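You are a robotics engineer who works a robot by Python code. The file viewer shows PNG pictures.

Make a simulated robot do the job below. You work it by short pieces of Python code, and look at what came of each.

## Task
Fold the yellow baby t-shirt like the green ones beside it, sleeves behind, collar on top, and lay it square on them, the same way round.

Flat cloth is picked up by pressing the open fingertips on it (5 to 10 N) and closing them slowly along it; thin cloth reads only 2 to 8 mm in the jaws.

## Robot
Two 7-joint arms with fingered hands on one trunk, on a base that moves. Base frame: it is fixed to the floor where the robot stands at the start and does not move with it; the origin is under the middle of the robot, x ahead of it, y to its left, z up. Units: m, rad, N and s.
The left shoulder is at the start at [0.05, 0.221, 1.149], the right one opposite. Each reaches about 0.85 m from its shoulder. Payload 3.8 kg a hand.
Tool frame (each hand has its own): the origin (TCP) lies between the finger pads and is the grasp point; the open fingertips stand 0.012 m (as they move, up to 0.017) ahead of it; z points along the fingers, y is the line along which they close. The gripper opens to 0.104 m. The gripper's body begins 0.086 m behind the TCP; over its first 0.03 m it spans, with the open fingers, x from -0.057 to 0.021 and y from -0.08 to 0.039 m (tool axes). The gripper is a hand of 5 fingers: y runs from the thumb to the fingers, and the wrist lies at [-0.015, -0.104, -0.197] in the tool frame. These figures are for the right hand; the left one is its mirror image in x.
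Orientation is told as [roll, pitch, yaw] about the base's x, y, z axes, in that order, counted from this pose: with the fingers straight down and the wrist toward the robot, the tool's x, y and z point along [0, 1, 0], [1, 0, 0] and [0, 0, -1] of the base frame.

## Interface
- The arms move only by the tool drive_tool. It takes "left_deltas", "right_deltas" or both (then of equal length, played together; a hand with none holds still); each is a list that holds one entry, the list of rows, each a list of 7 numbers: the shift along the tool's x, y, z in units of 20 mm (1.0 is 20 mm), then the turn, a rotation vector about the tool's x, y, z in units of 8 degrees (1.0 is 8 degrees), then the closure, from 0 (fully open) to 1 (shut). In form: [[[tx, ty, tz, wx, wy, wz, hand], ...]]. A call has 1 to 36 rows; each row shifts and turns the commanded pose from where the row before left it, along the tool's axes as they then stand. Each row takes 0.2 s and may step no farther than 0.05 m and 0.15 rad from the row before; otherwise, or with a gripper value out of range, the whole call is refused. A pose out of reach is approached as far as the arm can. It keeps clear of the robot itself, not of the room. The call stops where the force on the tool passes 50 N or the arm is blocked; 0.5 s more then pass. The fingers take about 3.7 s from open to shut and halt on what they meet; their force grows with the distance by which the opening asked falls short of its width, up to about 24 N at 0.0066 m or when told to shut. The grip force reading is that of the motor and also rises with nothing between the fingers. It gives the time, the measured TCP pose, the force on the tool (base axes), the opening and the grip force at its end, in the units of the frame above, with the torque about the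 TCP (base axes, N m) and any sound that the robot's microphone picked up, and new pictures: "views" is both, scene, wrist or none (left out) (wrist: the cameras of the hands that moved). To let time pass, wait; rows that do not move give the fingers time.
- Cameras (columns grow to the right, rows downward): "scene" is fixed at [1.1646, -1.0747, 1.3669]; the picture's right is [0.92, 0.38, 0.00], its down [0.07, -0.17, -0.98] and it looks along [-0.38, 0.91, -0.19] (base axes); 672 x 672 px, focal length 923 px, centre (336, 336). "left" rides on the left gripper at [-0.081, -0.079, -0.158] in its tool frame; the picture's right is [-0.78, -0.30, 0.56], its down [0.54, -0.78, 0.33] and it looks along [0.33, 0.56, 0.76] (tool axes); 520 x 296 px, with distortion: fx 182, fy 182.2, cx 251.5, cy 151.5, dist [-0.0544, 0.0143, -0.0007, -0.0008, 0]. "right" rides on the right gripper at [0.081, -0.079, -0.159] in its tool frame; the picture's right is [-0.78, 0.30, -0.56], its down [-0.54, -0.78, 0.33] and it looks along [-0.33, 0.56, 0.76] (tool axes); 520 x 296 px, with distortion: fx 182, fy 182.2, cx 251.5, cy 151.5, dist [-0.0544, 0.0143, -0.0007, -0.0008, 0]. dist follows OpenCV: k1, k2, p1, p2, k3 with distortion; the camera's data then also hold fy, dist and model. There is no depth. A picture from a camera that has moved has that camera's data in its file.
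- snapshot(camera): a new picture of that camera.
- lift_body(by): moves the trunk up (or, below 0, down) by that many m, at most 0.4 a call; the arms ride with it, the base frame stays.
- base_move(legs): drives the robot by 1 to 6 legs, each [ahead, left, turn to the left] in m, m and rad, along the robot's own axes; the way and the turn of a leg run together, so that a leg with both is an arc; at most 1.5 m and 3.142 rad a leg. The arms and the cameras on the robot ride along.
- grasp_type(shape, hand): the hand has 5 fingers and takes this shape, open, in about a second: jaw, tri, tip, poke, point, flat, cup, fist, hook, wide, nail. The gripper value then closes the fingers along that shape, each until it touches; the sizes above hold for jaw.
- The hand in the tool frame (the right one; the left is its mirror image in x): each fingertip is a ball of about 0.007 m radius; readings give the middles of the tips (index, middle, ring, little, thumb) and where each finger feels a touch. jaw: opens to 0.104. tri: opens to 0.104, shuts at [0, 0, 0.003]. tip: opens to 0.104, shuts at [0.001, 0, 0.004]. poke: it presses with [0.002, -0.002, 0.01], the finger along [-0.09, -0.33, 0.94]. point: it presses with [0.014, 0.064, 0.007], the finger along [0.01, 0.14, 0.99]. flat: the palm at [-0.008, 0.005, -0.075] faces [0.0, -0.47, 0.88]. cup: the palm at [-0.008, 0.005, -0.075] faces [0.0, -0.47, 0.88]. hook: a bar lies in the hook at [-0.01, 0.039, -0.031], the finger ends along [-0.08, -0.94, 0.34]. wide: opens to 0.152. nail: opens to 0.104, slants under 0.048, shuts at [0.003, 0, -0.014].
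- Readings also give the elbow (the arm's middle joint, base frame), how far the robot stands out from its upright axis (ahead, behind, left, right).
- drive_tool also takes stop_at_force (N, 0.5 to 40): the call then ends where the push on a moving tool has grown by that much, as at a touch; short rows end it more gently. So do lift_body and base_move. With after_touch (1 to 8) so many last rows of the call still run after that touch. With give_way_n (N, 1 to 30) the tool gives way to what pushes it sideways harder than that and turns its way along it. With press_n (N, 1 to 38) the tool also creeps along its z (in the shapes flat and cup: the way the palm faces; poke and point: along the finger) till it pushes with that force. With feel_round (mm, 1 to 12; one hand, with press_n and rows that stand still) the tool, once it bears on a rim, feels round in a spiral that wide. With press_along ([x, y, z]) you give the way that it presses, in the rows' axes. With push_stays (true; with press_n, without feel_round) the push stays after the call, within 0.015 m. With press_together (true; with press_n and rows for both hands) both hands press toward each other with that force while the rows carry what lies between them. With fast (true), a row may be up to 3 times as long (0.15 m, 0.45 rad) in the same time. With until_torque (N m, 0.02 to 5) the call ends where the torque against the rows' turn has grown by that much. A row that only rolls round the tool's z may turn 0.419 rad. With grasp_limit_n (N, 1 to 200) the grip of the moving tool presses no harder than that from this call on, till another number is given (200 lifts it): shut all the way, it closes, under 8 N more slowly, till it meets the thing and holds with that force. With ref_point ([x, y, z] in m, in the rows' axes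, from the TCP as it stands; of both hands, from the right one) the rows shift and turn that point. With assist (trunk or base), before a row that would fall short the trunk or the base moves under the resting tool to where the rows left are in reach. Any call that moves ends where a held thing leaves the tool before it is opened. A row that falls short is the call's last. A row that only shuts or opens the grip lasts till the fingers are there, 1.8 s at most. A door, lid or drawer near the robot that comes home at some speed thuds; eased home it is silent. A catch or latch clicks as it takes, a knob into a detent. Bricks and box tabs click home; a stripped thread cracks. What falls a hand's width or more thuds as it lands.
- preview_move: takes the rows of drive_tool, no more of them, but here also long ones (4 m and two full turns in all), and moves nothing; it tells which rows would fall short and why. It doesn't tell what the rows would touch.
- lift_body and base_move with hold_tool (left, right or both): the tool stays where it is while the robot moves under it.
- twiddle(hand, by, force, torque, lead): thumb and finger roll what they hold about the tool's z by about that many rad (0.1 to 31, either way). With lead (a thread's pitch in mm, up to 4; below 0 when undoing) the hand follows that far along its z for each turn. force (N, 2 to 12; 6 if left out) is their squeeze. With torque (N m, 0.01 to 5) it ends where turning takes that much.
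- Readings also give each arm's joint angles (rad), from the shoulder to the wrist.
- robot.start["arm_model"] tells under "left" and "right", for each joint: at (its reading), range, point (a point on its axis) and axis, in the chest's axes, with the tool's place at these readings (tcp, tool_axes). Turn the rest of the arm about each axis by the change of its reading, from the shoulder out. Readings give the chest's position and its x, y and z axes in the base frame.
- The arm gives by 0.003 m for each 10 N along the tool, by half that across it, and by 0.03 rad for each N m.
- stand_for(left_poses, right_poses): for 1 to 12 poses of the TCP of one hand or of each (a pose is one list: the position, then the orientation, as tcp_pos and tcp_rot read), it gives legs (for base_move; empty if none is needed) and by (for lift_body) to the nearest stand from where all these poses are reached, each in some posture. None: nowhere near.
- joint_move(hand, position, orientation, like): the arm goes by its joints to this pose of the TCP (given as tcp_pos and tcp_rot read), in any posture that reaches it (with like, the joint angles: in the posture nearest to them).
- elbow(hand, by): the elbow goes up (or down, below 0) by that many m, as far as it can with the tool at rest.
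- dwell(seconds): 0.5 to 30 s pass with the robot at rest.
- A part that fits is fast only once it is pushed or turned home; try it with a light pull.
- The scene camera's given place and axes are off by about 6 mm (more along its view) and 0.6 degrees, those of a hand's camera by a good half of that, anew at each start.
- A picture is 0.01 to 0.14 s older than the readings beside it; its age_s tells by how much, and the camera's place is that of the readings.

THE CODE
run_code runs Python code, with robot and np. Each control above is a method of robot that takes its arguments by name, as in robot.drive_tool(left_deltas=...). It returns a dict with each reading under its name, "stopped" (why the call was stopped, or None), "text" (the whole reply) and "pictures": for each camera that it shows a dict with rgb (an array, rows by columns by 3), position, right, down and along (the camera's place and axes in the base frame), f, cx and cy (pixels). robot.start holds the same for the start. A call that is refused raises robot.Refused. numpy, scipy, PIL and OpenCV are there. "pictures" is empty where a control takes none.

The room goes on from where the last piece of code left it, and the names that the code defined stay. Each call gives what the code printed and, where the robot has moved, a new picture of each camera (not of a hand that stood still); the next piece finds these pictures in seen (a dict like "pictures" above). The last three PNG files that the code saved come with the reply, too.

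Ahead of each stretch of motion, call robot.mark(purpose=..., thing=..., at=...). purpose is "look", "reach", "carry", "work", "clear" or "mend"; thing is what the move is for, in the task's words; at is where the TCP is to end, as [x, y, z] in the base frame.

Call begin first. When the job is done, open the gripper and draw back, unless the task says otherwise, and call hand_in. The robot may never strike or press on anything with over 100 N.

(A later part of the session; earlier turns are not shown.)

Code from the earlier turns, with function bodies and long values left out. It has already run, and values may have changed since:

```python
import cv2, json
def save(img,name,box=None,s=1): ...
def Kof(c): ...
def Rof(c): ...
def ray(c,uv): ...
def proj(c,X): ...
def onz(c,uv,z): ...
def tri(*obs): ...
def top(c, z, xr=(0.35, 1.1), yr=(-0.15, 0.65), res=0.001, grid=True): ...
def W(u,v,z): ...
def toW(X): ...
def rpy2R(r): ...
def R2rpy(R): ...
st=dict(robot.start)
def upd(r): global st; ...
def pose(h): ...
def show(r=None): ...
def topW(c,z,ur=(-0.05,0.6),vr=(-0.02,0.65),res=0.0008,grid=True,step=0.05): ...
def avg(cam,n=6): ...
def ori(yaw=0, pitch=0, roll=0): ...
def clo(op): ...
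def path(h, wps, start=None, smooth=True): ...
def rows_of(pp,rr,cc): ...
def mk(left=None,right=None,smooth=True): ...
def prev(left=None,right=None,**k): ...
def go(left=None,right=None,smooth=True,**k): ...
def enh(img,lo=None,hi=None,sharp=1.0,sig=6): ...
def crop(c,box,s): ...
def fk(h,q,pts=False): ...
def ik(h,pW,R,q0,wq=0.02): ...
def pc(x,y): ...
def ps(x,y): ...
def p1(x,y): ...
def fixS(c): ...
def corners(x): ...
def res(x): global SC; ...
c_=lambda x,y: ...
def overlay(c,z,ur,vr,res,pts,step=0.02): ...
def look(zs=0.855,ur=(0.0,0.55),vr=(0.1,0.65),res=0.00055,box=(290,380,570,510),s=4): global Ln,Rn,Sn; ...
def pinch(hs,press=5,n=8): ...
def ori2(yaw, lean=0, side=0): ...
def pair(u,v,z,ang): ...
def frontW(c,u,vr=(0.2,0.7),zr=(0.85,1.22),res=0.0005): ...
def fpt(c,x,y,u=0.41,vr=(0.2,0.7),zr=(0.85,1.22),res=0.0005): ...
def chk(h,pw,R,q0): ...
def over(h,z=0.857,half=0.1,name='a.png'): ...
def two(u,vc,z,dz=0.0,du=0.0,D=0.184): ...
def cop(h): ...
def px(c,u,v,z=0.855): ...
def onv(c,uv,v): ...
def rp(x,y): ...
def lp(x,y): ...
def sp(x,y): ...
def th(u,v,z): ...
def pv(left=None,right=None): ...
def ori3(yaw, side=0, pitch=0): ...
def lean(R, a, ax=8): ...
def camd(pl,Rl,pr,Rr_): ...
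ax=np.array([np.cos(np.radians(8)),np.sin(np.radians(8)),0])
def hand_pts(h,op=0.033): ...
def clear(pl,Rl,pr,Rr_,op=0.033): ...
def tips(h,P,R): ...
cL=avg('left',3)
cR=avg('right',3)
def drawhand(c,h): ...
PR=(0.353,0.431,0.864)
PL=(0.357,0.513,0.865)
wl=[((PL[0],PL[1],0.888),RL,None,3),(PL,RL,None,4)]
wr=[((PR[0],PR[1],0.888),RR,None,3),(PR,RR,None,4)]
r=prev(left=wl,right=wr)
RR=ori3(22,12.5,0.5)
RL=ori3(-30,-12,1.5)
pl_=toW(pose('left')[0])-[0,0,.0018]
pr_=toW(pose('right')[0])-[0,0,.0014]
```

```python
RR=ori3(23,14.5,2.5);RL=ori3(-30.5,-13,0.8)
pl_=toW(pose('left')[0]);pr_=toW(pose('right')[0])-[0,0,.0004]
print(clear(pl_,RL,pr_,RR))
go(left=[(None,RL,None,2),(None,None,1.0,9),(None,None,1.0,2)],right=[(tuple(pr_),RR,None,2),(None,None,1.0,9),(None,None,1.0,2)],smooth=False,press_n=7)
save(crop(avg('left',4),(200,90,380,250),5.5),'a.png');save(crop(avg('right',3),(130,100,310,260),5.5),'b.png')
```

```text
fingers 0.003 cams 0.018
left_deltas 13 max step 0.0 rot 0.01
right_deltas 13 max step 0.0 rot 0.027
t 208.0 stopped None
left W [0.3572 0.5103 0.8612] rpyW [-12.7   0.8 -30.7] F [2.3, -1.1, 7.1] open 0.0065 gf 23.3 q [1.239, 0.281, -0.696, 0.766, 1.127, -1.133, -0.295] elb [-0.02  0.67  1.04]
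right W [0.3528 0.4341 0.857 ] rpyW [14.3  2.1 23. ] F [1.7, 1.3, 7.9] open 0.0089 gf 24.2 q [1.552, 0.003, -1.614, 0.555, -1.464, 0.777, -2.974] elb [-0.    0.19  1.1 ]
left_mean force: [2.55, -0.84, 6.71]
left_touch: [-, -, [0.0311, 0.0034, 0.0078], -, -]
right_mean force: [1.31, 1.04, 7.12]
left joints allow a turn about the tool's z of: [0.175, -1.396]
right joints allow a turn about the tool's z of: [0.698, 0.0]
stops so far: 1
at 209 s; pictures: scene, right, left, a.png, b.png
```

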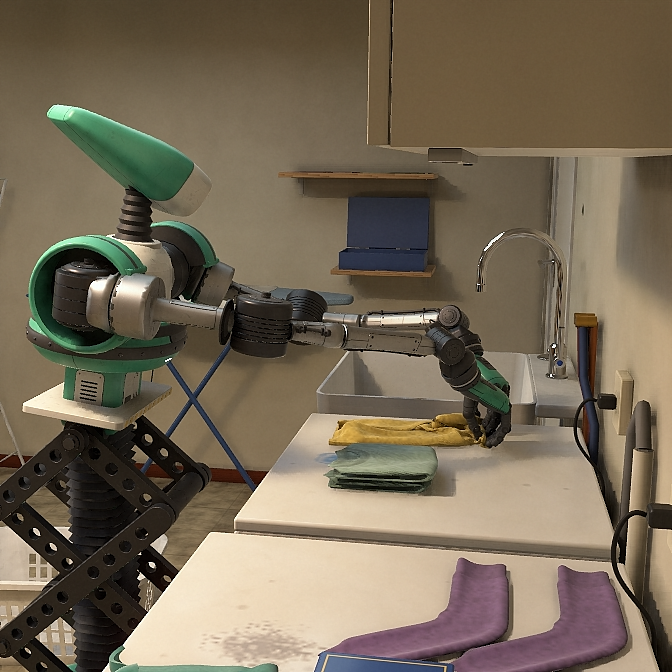

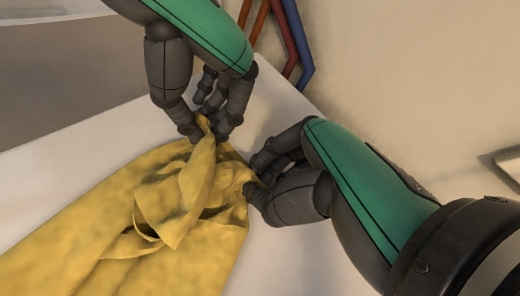

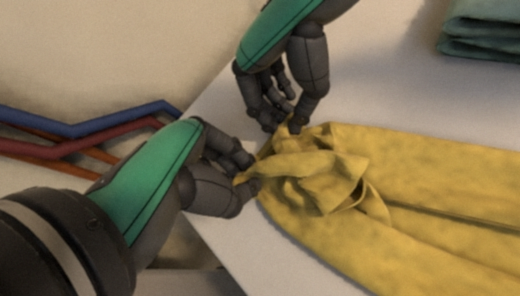

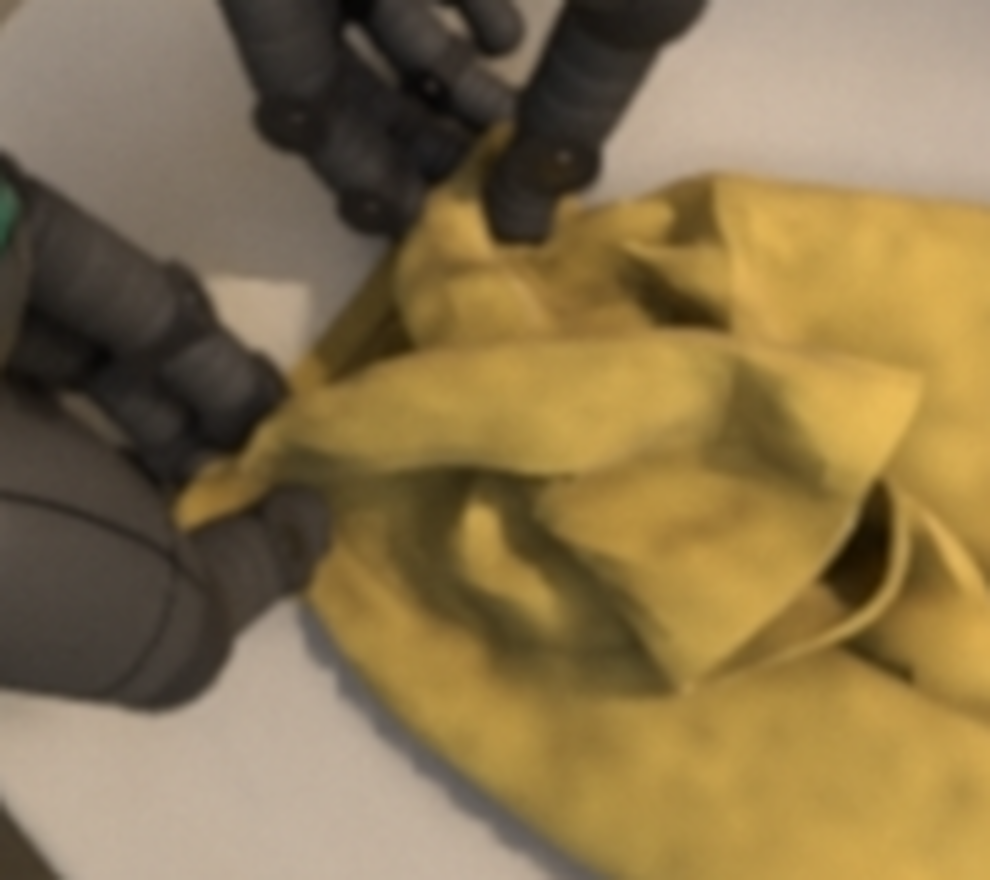

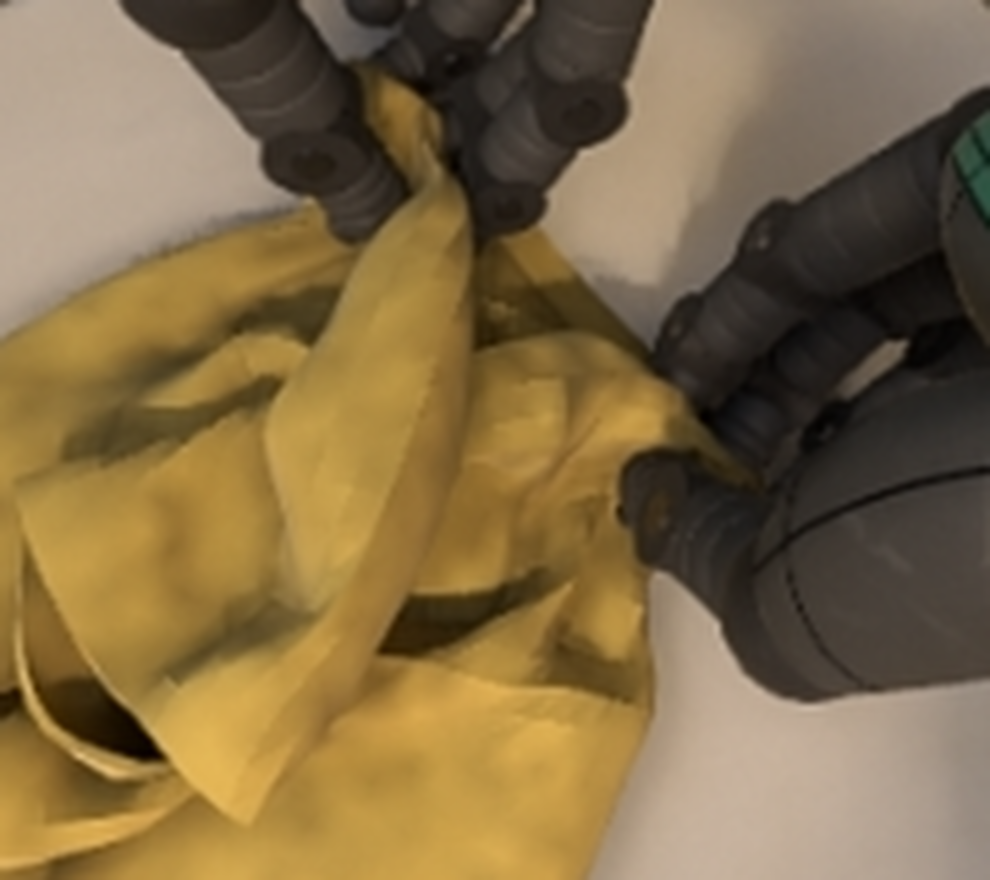

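```python
robot.mark(purpose='work',thing='fold the yellow t-shirt in half, collar on top',at=W(0.105,0.435,0.885).tolist())
PL=toW(pose('left')[0]);PR=toW(pose('right')[0]);PR[2]=0.858;PL[2]=0.861
RL1=ori3(-30,-14,0);RR1=ori3(24,15,0);RR2=ori3(31,14,0)
wl=[(tuple(PL-ax*.012+[0,0,.025]),RL1,None,3),(tuple(PL-ax*.06+[0,0,.072]),lean(RL1,7),None,5),(tuple(PL-ax*.135+[0,0,.105]),lean(RL1,14),None,6)]
wr=[(tuple(PR-ax*.012+[0,0,.025]),RR1,None,3),(tuple(PR-ax*.06+[0,0,.072]),lean(RR1,7),None,5),(tuple(PR-ax*.135+[0,0,.105]),lean(RR2,14),None,6)]
for a,b in zip(wl,wr): print(clear(a[0],a[1],b[0],b[1],0.008))
r=prev(left=wl,right=wr)
if 'every row is in reach' in r['text']:
    go(left=wl,right=wr)
    save(crop(avg('left',4),(200,60,520,296),3.5),'a.png');save(crop(avg('right',3),(0,60,320,296),3.5),'b.png')
    save(crop(fixS(avg('scene',5)),(300,320,500,490),5.5),'c.png')
```

```text
fingers 0.014 cams 0.027
fingers 0.014 cams 0.027
fingers 0.009 cams 0.036
left_deltas 14 max step 0.014 rot 0.024
right_deltas 14 max step 0.014 rot 0.03
every row is in reach
left fingertips at the last pose, as now bent (base frame): [[0.665, 0.597, 0.961], [0.668, 0.616, 0.96], [0.67, 0.632, 0.96], [0.674, 0.649, 0.971], [0.654, 0.606, 0.962]]
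right fingertips at the last pose, as now bent (base frame): [[0.674, 0.546, 0.96], [0.687, 0.533, 0.958], [0.694, 0.518, 0.957], [0.705, 0.506, 0.967], [0.666, 0.531, 0.959]]
left_deltas 14 max step 0.014 rot 0.024
right_deltas 14 max step 0.014 rot 0.03
t 212.4 stopped None
left W [0.2243 0.4919 0.9616] rpyW [ -5.6 -10.2 -30.8] F [0.5, -0.3, -0.3] open 0.0001 gf 10.4 q [0.908, 0.702, -0.613, 1.887, 0.969, -1.222, 0.25] elb [-0.11  0.78  1.  ]
right W [0.2201 0.4152 0.9594] rpyW [  8.7 -12.3  31.5] F [0.2, 0.3, 0.1] open 0.0081 gf 23.8 q [1.815, 0.621, -1.759, 1.792, -2.065, 0.686, -2.204] elb [-0.04  0.02  1.17]
left joints allow a turn about the tool's z of: [2.967, -2.793]
right joints allow a turn about the tool's z of: [2.967, -0.175]
stops so far: 1
at 213 s; pictures: scene, right, left, a.png, b.png, c.png
```

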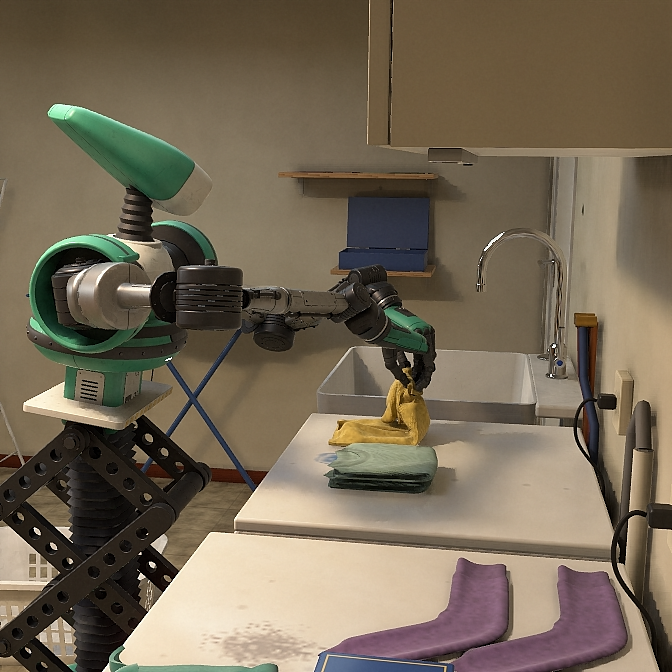

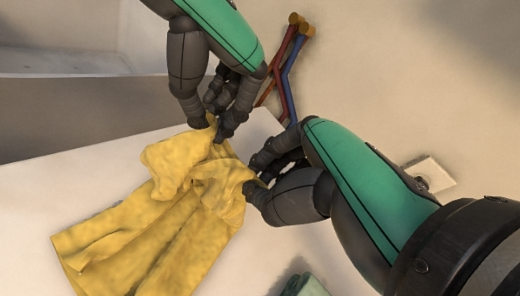

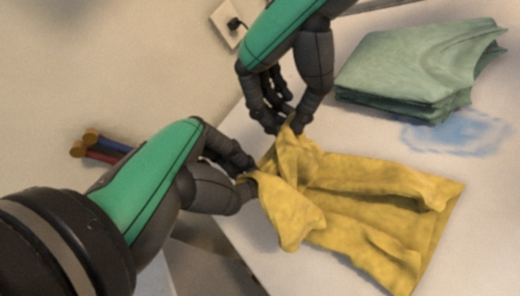

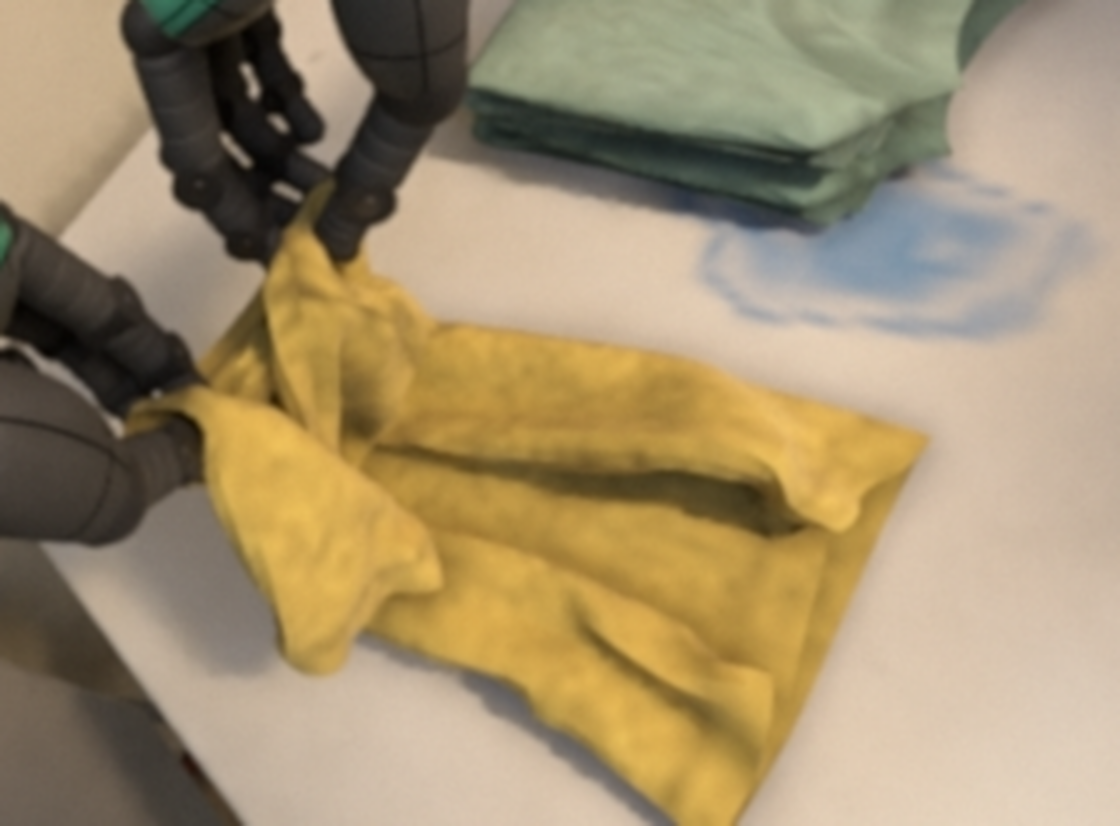

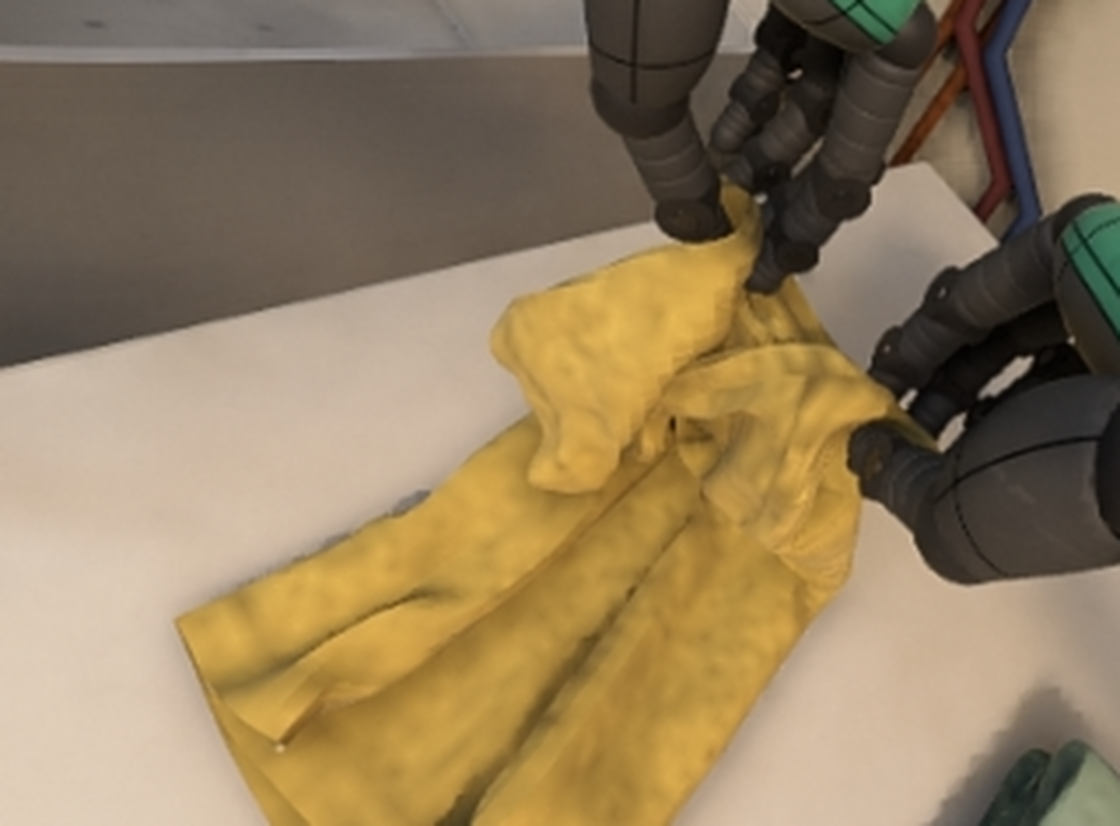

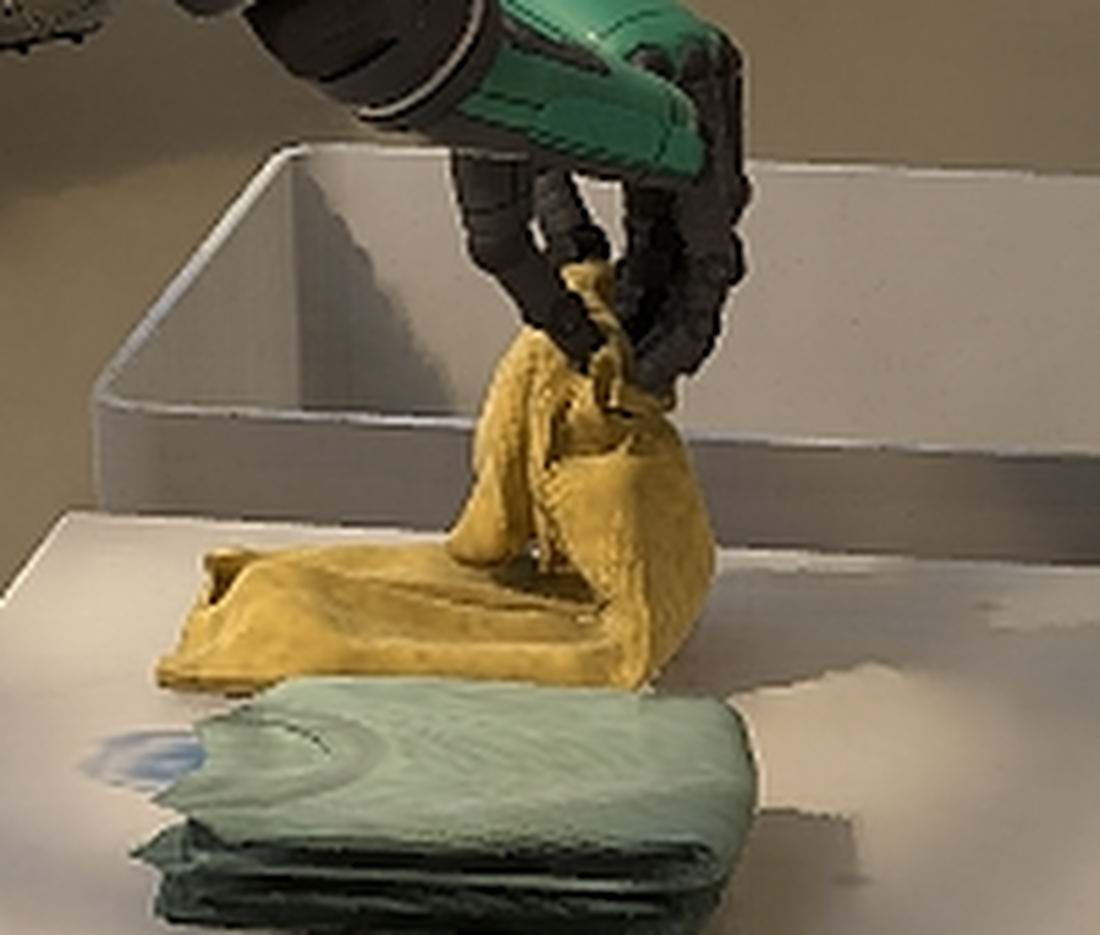

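```python
Rn=avg('right',3);Ln=avg('left',4);Sn=fixS(avg('scene',5))
def rp(x,y): return (x/3.5,60+y/3.5)
def lp(x,y): return (200+x/3.5,60+y/3.5)
def sp(x,y): return (300+x/5.5,320+y/5.5)
for n,o in (('sleeve left corner',[(Rn,rp(497,335)),(Ln,lp(315,670))]),('cuff tip',[(Rn,rp(540,482)),(Ln,lp(435,585)),(Sn,sp(450,550))]),('cuff tip RS',[(Rn,rp(540,482)),(Sn,sp(450,550))])):
    X,e=tri(*o);print(n,toW(X).round(3),e)
print(onv(Sn,sp(160,675),0.357),onv(Sn,sp(645,685),0.385),onv(Sn,sp(715,570),0.41),onv(Sn,sp(607,610),0.39))
save(np.hstack([topW(Ln,0.857,(0.03,0.3),(0.33,0.58),0.00035),topW(Rn,0.857,(0.03,0.3),(0.33,0.58),0.00035)]),'a.png')
print(st['left_fingertips'],toW(Ln['position']),toW(Rn['position']))
```

```text
sleeve left corner [0.174 0.524 0.896] [0.0052, 0.0052]
cuff tip [0.167 0.479 0.869] [0.0047, 0.0047, 0.0004]
cuff tip RS [0.165 0.478 0.869] [0.0023, 0.0023]
[0.083 0.357 0.856] [0.243 0.385 0.853] [0.264 0.41  0.887] [0.23  0.39  0.877]
[[-0.0057, 0.011, 0.005], [0.011, 0.0079, 0.004], [0.0284, 0.0019, 0.0003], [0.0421, 0.0038, -0.0123], [-0.0012, -0.0026, 0.0001]] [0.09955144 0.4896438  1.1104    ] [0.09540765 0.4037891  1.107     ]
at 213 s; pictures: a.png
```

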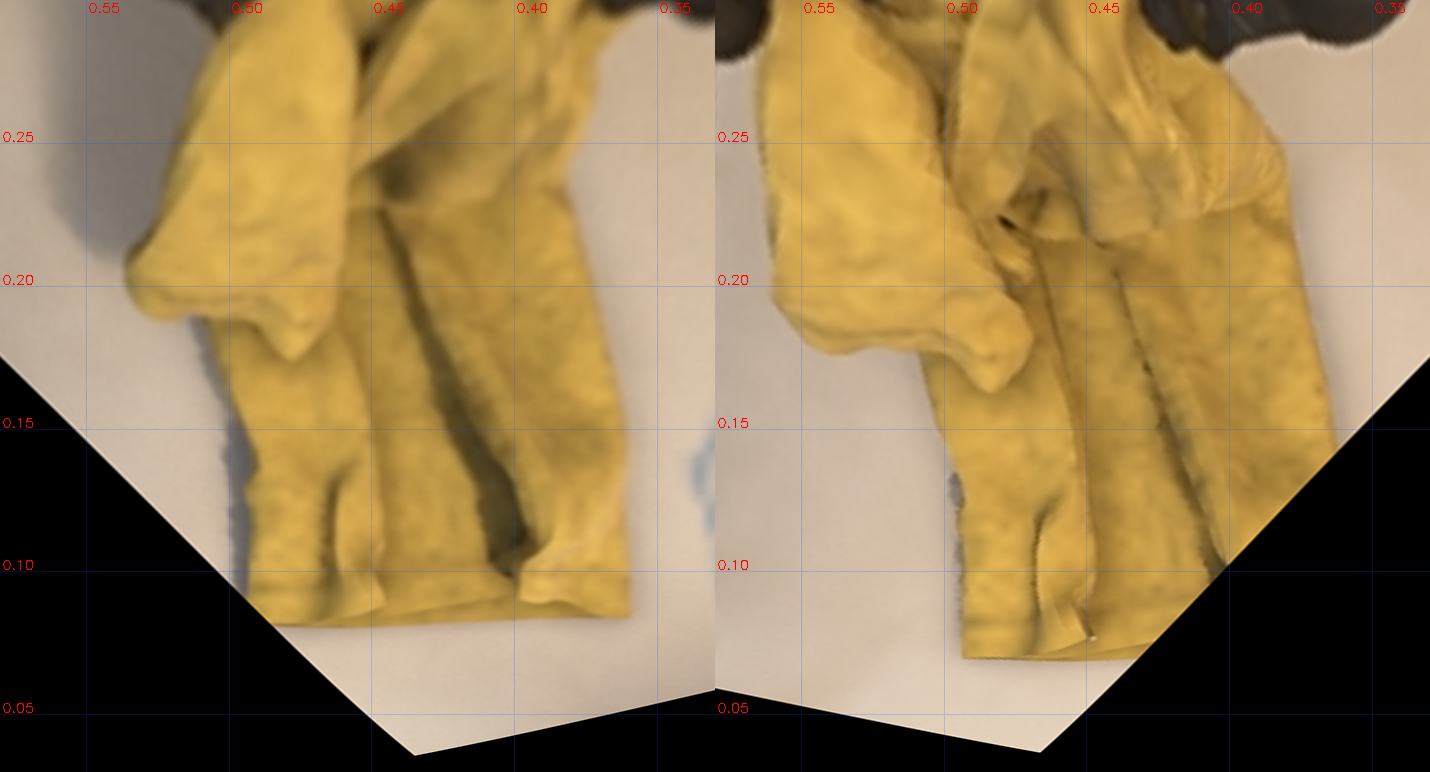

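```python
RL2=ori3(-6,-27,0)
wl=[(tuple(PL-ax*.160+[0,-.004,.105]),lean(RL2,16),None,7)]
wr=[(tuple(PR-ax*.160+[0,-.004,.105]),lean(ori3(33,15,0),16),None,7)]
pl,rl,_=path('left',wl);pr_,rr_,_=path('right',wr)
for i in range(0,8,1): print(i,clear(toW(pl[i]),rl[i],toW(pr_[i]),rr_[i],0.006))
r=prev(left=wl,right=wr)
if 'every row is in reach' in r['text']:
    go(left=wl,right=wr)
    Rn=avg('right',3);Ln=avg('left',4);Sn=fixS(avg('scene',5))
    save(crop(Ln,(200,60,520,296),3.5),'a.png');save(crop(Rn,(0,60,320,296),3.5),'b.png')
    save(crop(Sn,(300,320,500,490),5.5),'c.png')
```

```text
0 fingers 0.011 cams 0.036
1 fingers 0.014 cams 0.037
2 fingers 0.018 cams 0.038
3 fingers 0.022 cams 0.040
4 fingers 0.025 cams 0.041
5 fingers 0.029 cams 0.042
6 fingers 0.032 cams 0.044
7 fingers 0.034 cams 0.045
left_deltas 7 max step 0.004 rot 0.067
right_deltas 7 max step 0.004 rot 0.008
every row is in reach
left fingertips at the last pose, as now bent (base frame): [[0.646, 0.589, 0.967], [0.642, 0.604, 0.961], [0.635, 0.621, 0.957], [0.634, 0.638, 0.962], [0.631, 0.592, 0.966]]
right fingertips at the last pose, as now bent (base frame): [[0.65, 0.533, 0.964], [0.663, 0.52, 0.961], [0.671, 0.506, 0.961], [0.683, 0.494, 0.971], [0.643, 0.518, 0.963]]
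left_deltas 7 max step 0.004 rot 0.067
right_deltas 7 max step 0.004 rot 0.008
t 214.7 stopped None
left W [0.1992 0.4848 0.9664] rpyW [-23.1 -15.5  -6.1] F [0.6, -0.1, -0.3] open 0.0001 gf 10.9 q [0.637, 0.728, -0.469, 2.129, 0.698, -1.129, 0.789] elb [-0.16  0.79  0.96]
right W [0.1945 0.4072 0.9629] rpyW [  8.1 -14.4  33.7] F [0.6, 0.0, 0.3] open 0.0081 gf 24.4 q [1.81, 0.707, -1.754, 1.925, -2.15, 0.679, -2.162] elb [-0.05 -0.01  1.17]
left joints allow a turn about the tool's z of: [3.665, -2.094]
right joints allow a turn about the tool's z of: [5.76, -0.175]
stops so far: 1
at 215 s; pictures: scene, right, left, a.png, b.png, c.png
```

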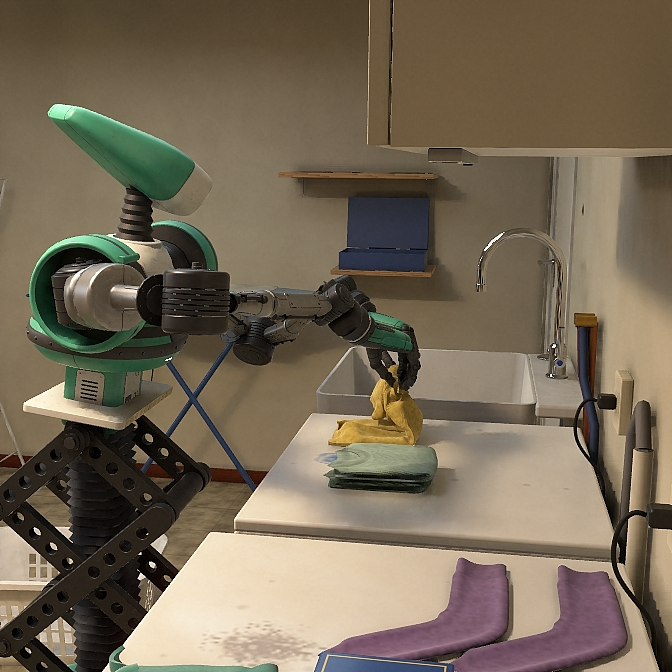

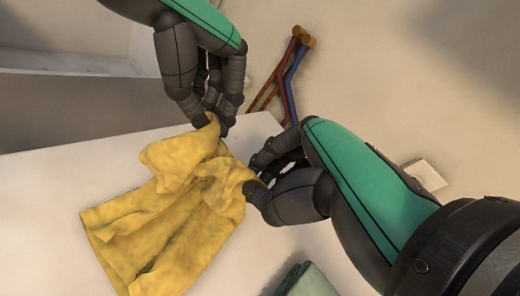

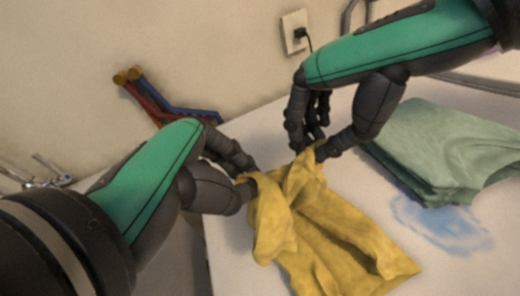

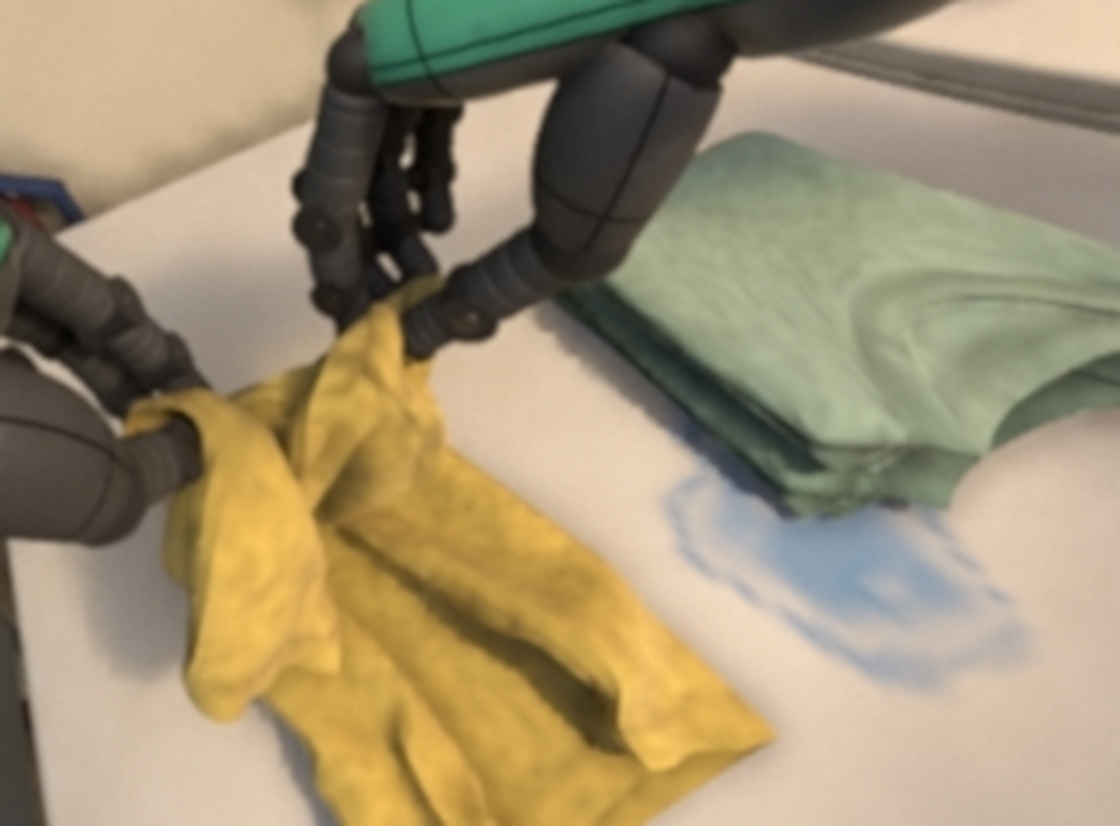

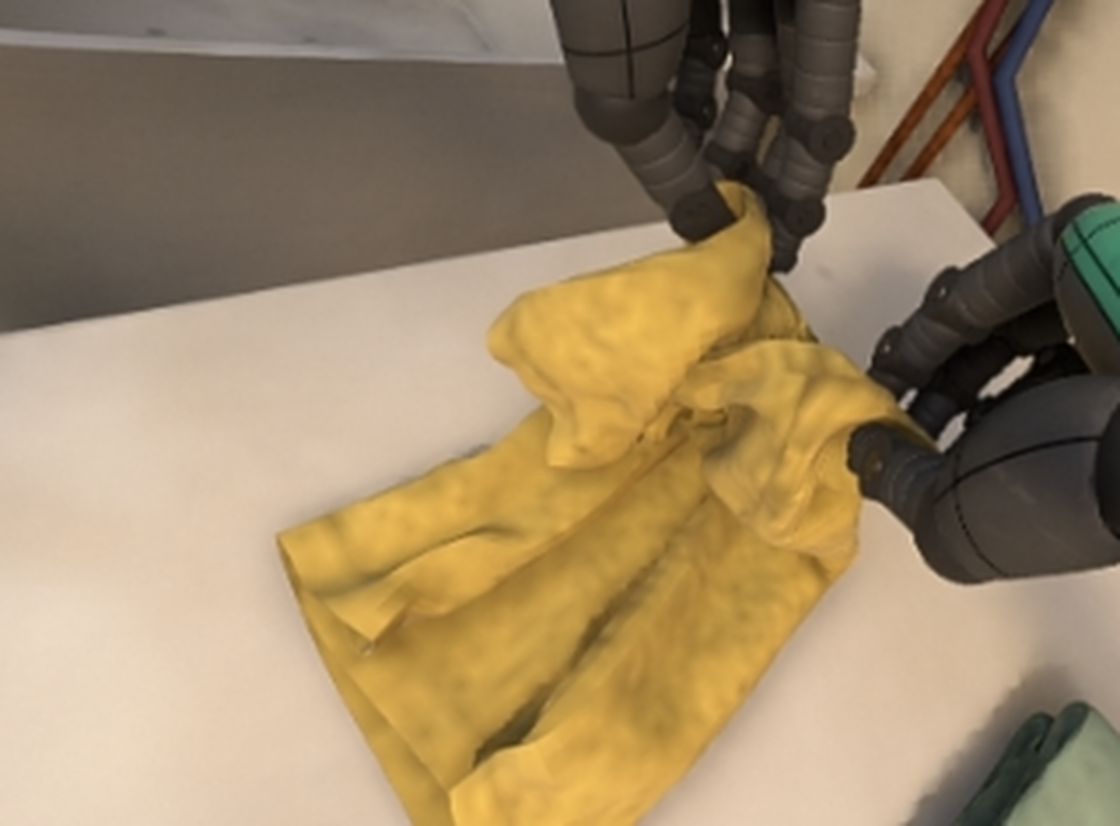

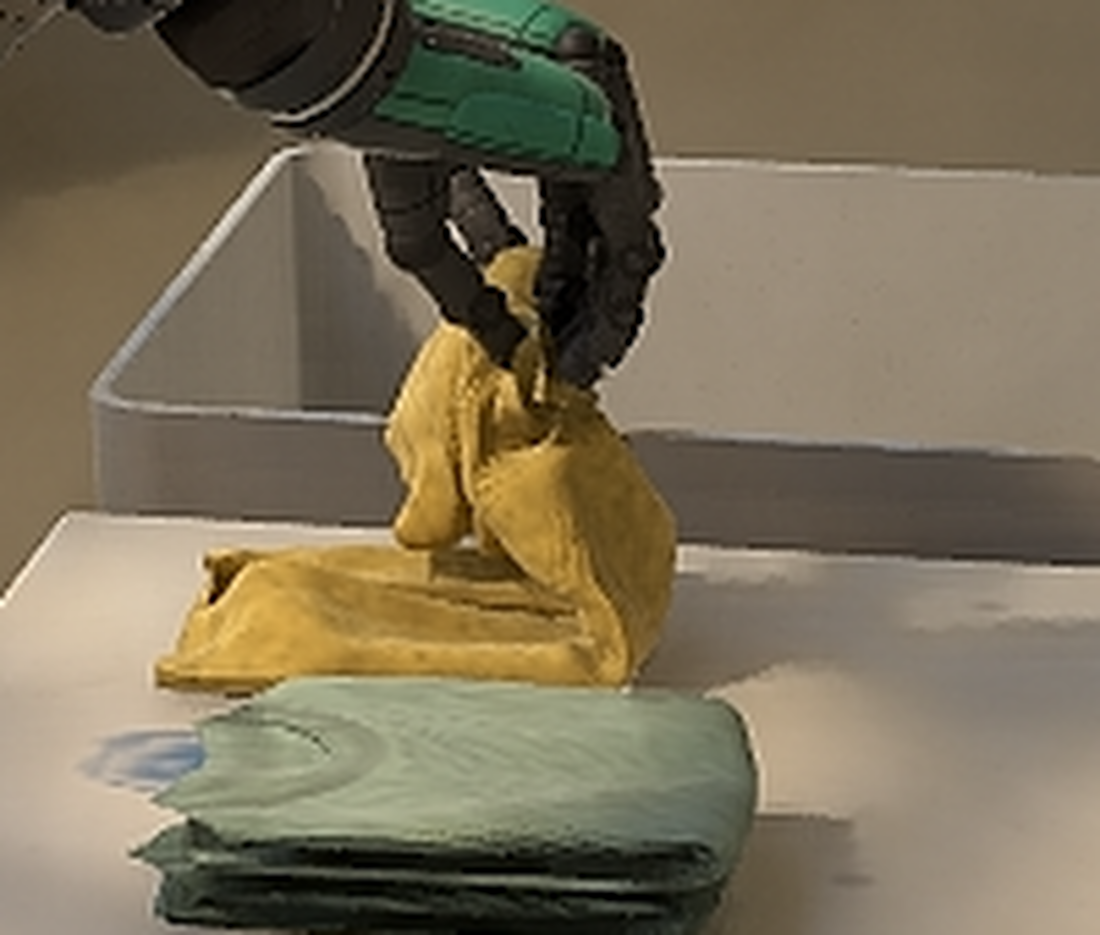

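```python
for n,o in (('sleeve left corner',[(Rn,rp(490,335)),(Ln,lp(225,715)),(Sn,sp(388,430))]),('RS',[(Rn,rp(490,335)),(Sn,sp(388,430))]),('RL',[(Rn,rp(490,335)),(Ln,lp(225,715))]),('c2',[(Rn,rp(525,295)),(Ln,lp(188,680))]),('cuff tip',[(Rn,rp(550,462)),(Ln,lp(337,670)),(Sn,sp(398,530))])):
    X,e=tri(*o);print(n,toW(X).round(3),e)
save(np.hstack([topW(Ln,0.91,(0.03,0.3),(0.33,0.58),0.00035),topW(Rn,0.91,(0.03,0.3),(0.33,0.58),0.00035)]),'a.png')
print(toW(Ln['position']),toW(Rn['position']))
```

```text
sleeve left corner [0.141 0.51  0.905] [0.0041, 0.0045, 0.0008]
RS [0.139 0.513 0.903] [0.0014, 0.0014]
RL [0.139 0.509 0.91 ] [0.0042, 0.0042]
c2 [0.151 0.514 0.919] [0.003, 0.003]
cuff tip [0.147 0.472 0.877] [0.005, 0.0034, 0.0017]
[0.0753458  0.48433277 1.1161    ] [0.06465068 0.38962087 1.1053    ]
at 215 s; pictures: a.png
```

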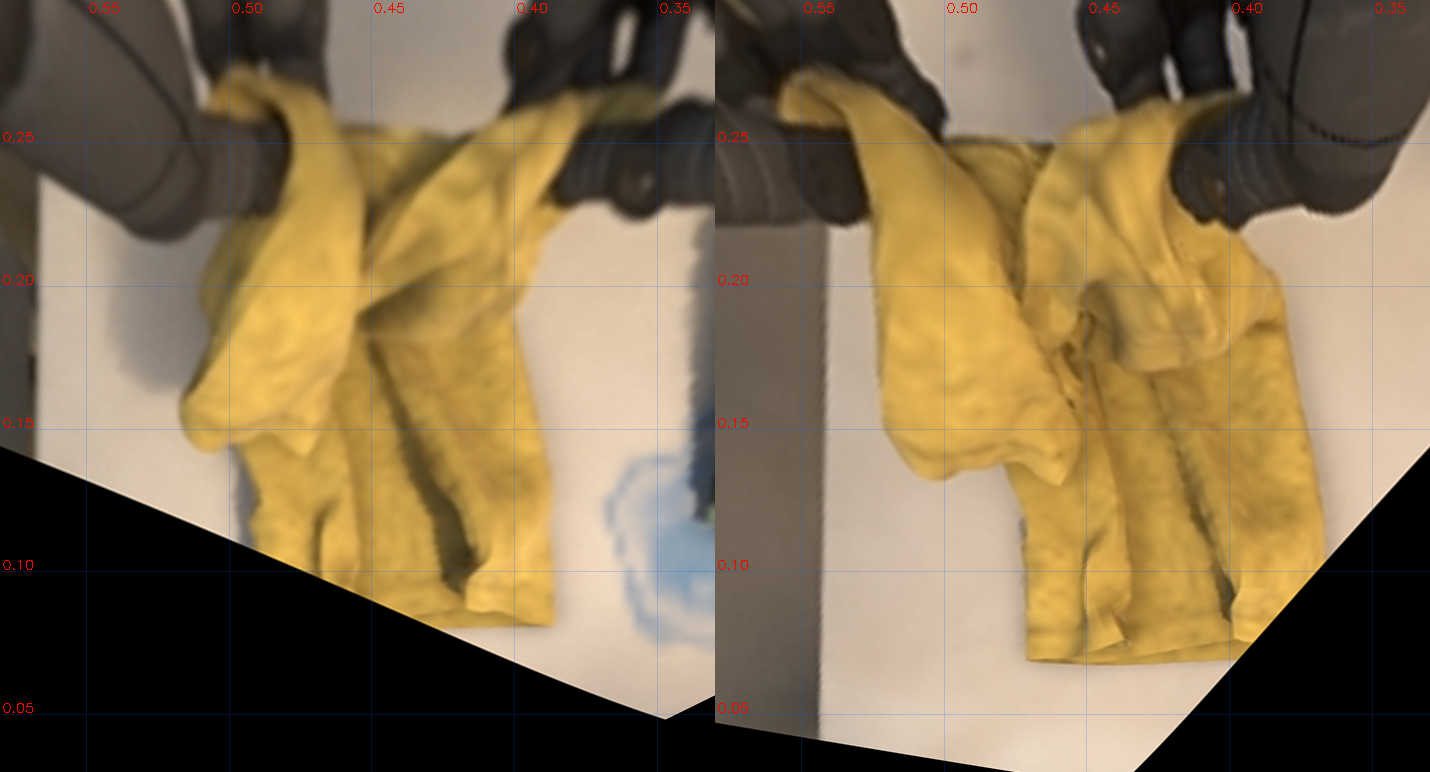

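```python
def both(du,dv,z,RLx,RRx,ln,n):
    return ((PL[0]-ax[0]*du,PL[1]-ax[1]*du+dv,z+0.002),lean(RLx,ln),None,n),((PR[0]-ax[0]*du,PR[1]-ax[1]*du+dv,z),lean(RRx,ln),None,n)
RR3=ori3(35,13,0)
s=[both(0.162,-0.034,0.955,ori3(-10,-25,0),RR3,20,4),both(0.175,-0.036,0.932,ori3(-14,-23,0),RR3,22,4),both(0.20,-0.03,0.922,ori3(-20,-20,0),RR3,23,4)]
s2=[both(0.23,-0.012,0.905,ori3(-26,-17,0),RR3,24,5),both(0.255,0.0,0.885,ori3(-30,-15,0),RR3,25,5)]
print(pv([a for a,b in s+s2],[b for a,b in s+s2]))
for a,b in s+s2: print(np.round(a[0],3),np.round(b[0],3),clear(a[0],a[1],b[0],b[1],0.006))
r=prev(left=[a for a,b in s],right=[b for a,b in s])
if 'every row is in reach' in r['text']:
    go(left=[a for a,b in s],right=[b for a,b in s])
    Rn=avg('right',3);Ln=avg('left',4);Sn=fixS(avg('scene',5))
    save(crop(Ln,(200,60,520,296),3.5),'a.png');save(crop(Rn,(0,60,320,296),3.5),'b.png')
    save(crop(Sn,(300,320,500,490),5.5),'c.png')
```

```text
every row is in reach
[0.197 0.454 0.957] [0.192 0.378 0.955] fingers 0.030 cams 0.043
[0.184 0.45  0.934] [0.18  0.374 0.932] fingers 0.026 cams 0.042
[0.159 0.452 0.924] [0.155 0.376 0.922] fingers 0.019 cams 0.042
[0.129 0.466 0.907] [0.125 0.39  0.905] fingers 0.013 cams 0.042
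[0.105 0.475 0.887] [0.1   0.399 0.885] fingers 0.009 cams 0.042
left_deltas 12 max step 0.011 rot 0.03
right_deltas 12 max step 0.01 rot 0.025
every row is in reach
left fingertips at the last pose, as now bent (base frame): [[0.612, 0.546, 0.924], [0.613, 0.563, 0.922], [0.61, 0.581, 0.921], [0.611, 0.597, 0.931], [0.599, 0.553, 0.922]]
right fingertips at the last pose, as now bent (base frame): [[0.618, 0.494, 0.923], [0.632, 0.482, 0.922], [0.64, 0.467, 0.924], [0.65, 0.456, 0.935], [0.61, 0.479, 0.921]]
left_deltas 12 max step 0.011 rot 0.03
right_deltas 12 max step 0.01 rot 0.025
t 217.8 stopped None
left W [0.1587 0.4524 0.9237] rpyW [ -8.5 -20.4 -22.2] F [0.6, -0.2, -0.2] open 0.0001 gf 11.3 q [0.576, 0.768, -0.621, 2.238, 0.534, -1.044, 0.635] elb [-0.17  0.8   0.96]
right W [0.1546 0.3765 0.9218] rpyW [  1.8 -20.5  37.1] F [0.3, -0.2, 0.4] open 0.0063 gf 24.5 q [1.655, 0.88, -1.763, 2.157, -2.604, 0.688, -2.0] elb [-0.08 -0.04  1.13]
left joints allow a turn about the tool's z of: [3.665, -1.571]
right joints allow a turn about the tool's z of: [6.283, -0.524]
stops so far: 1
at 218 s; pictures: scene, right, left, a.png, b.png, c.png
```

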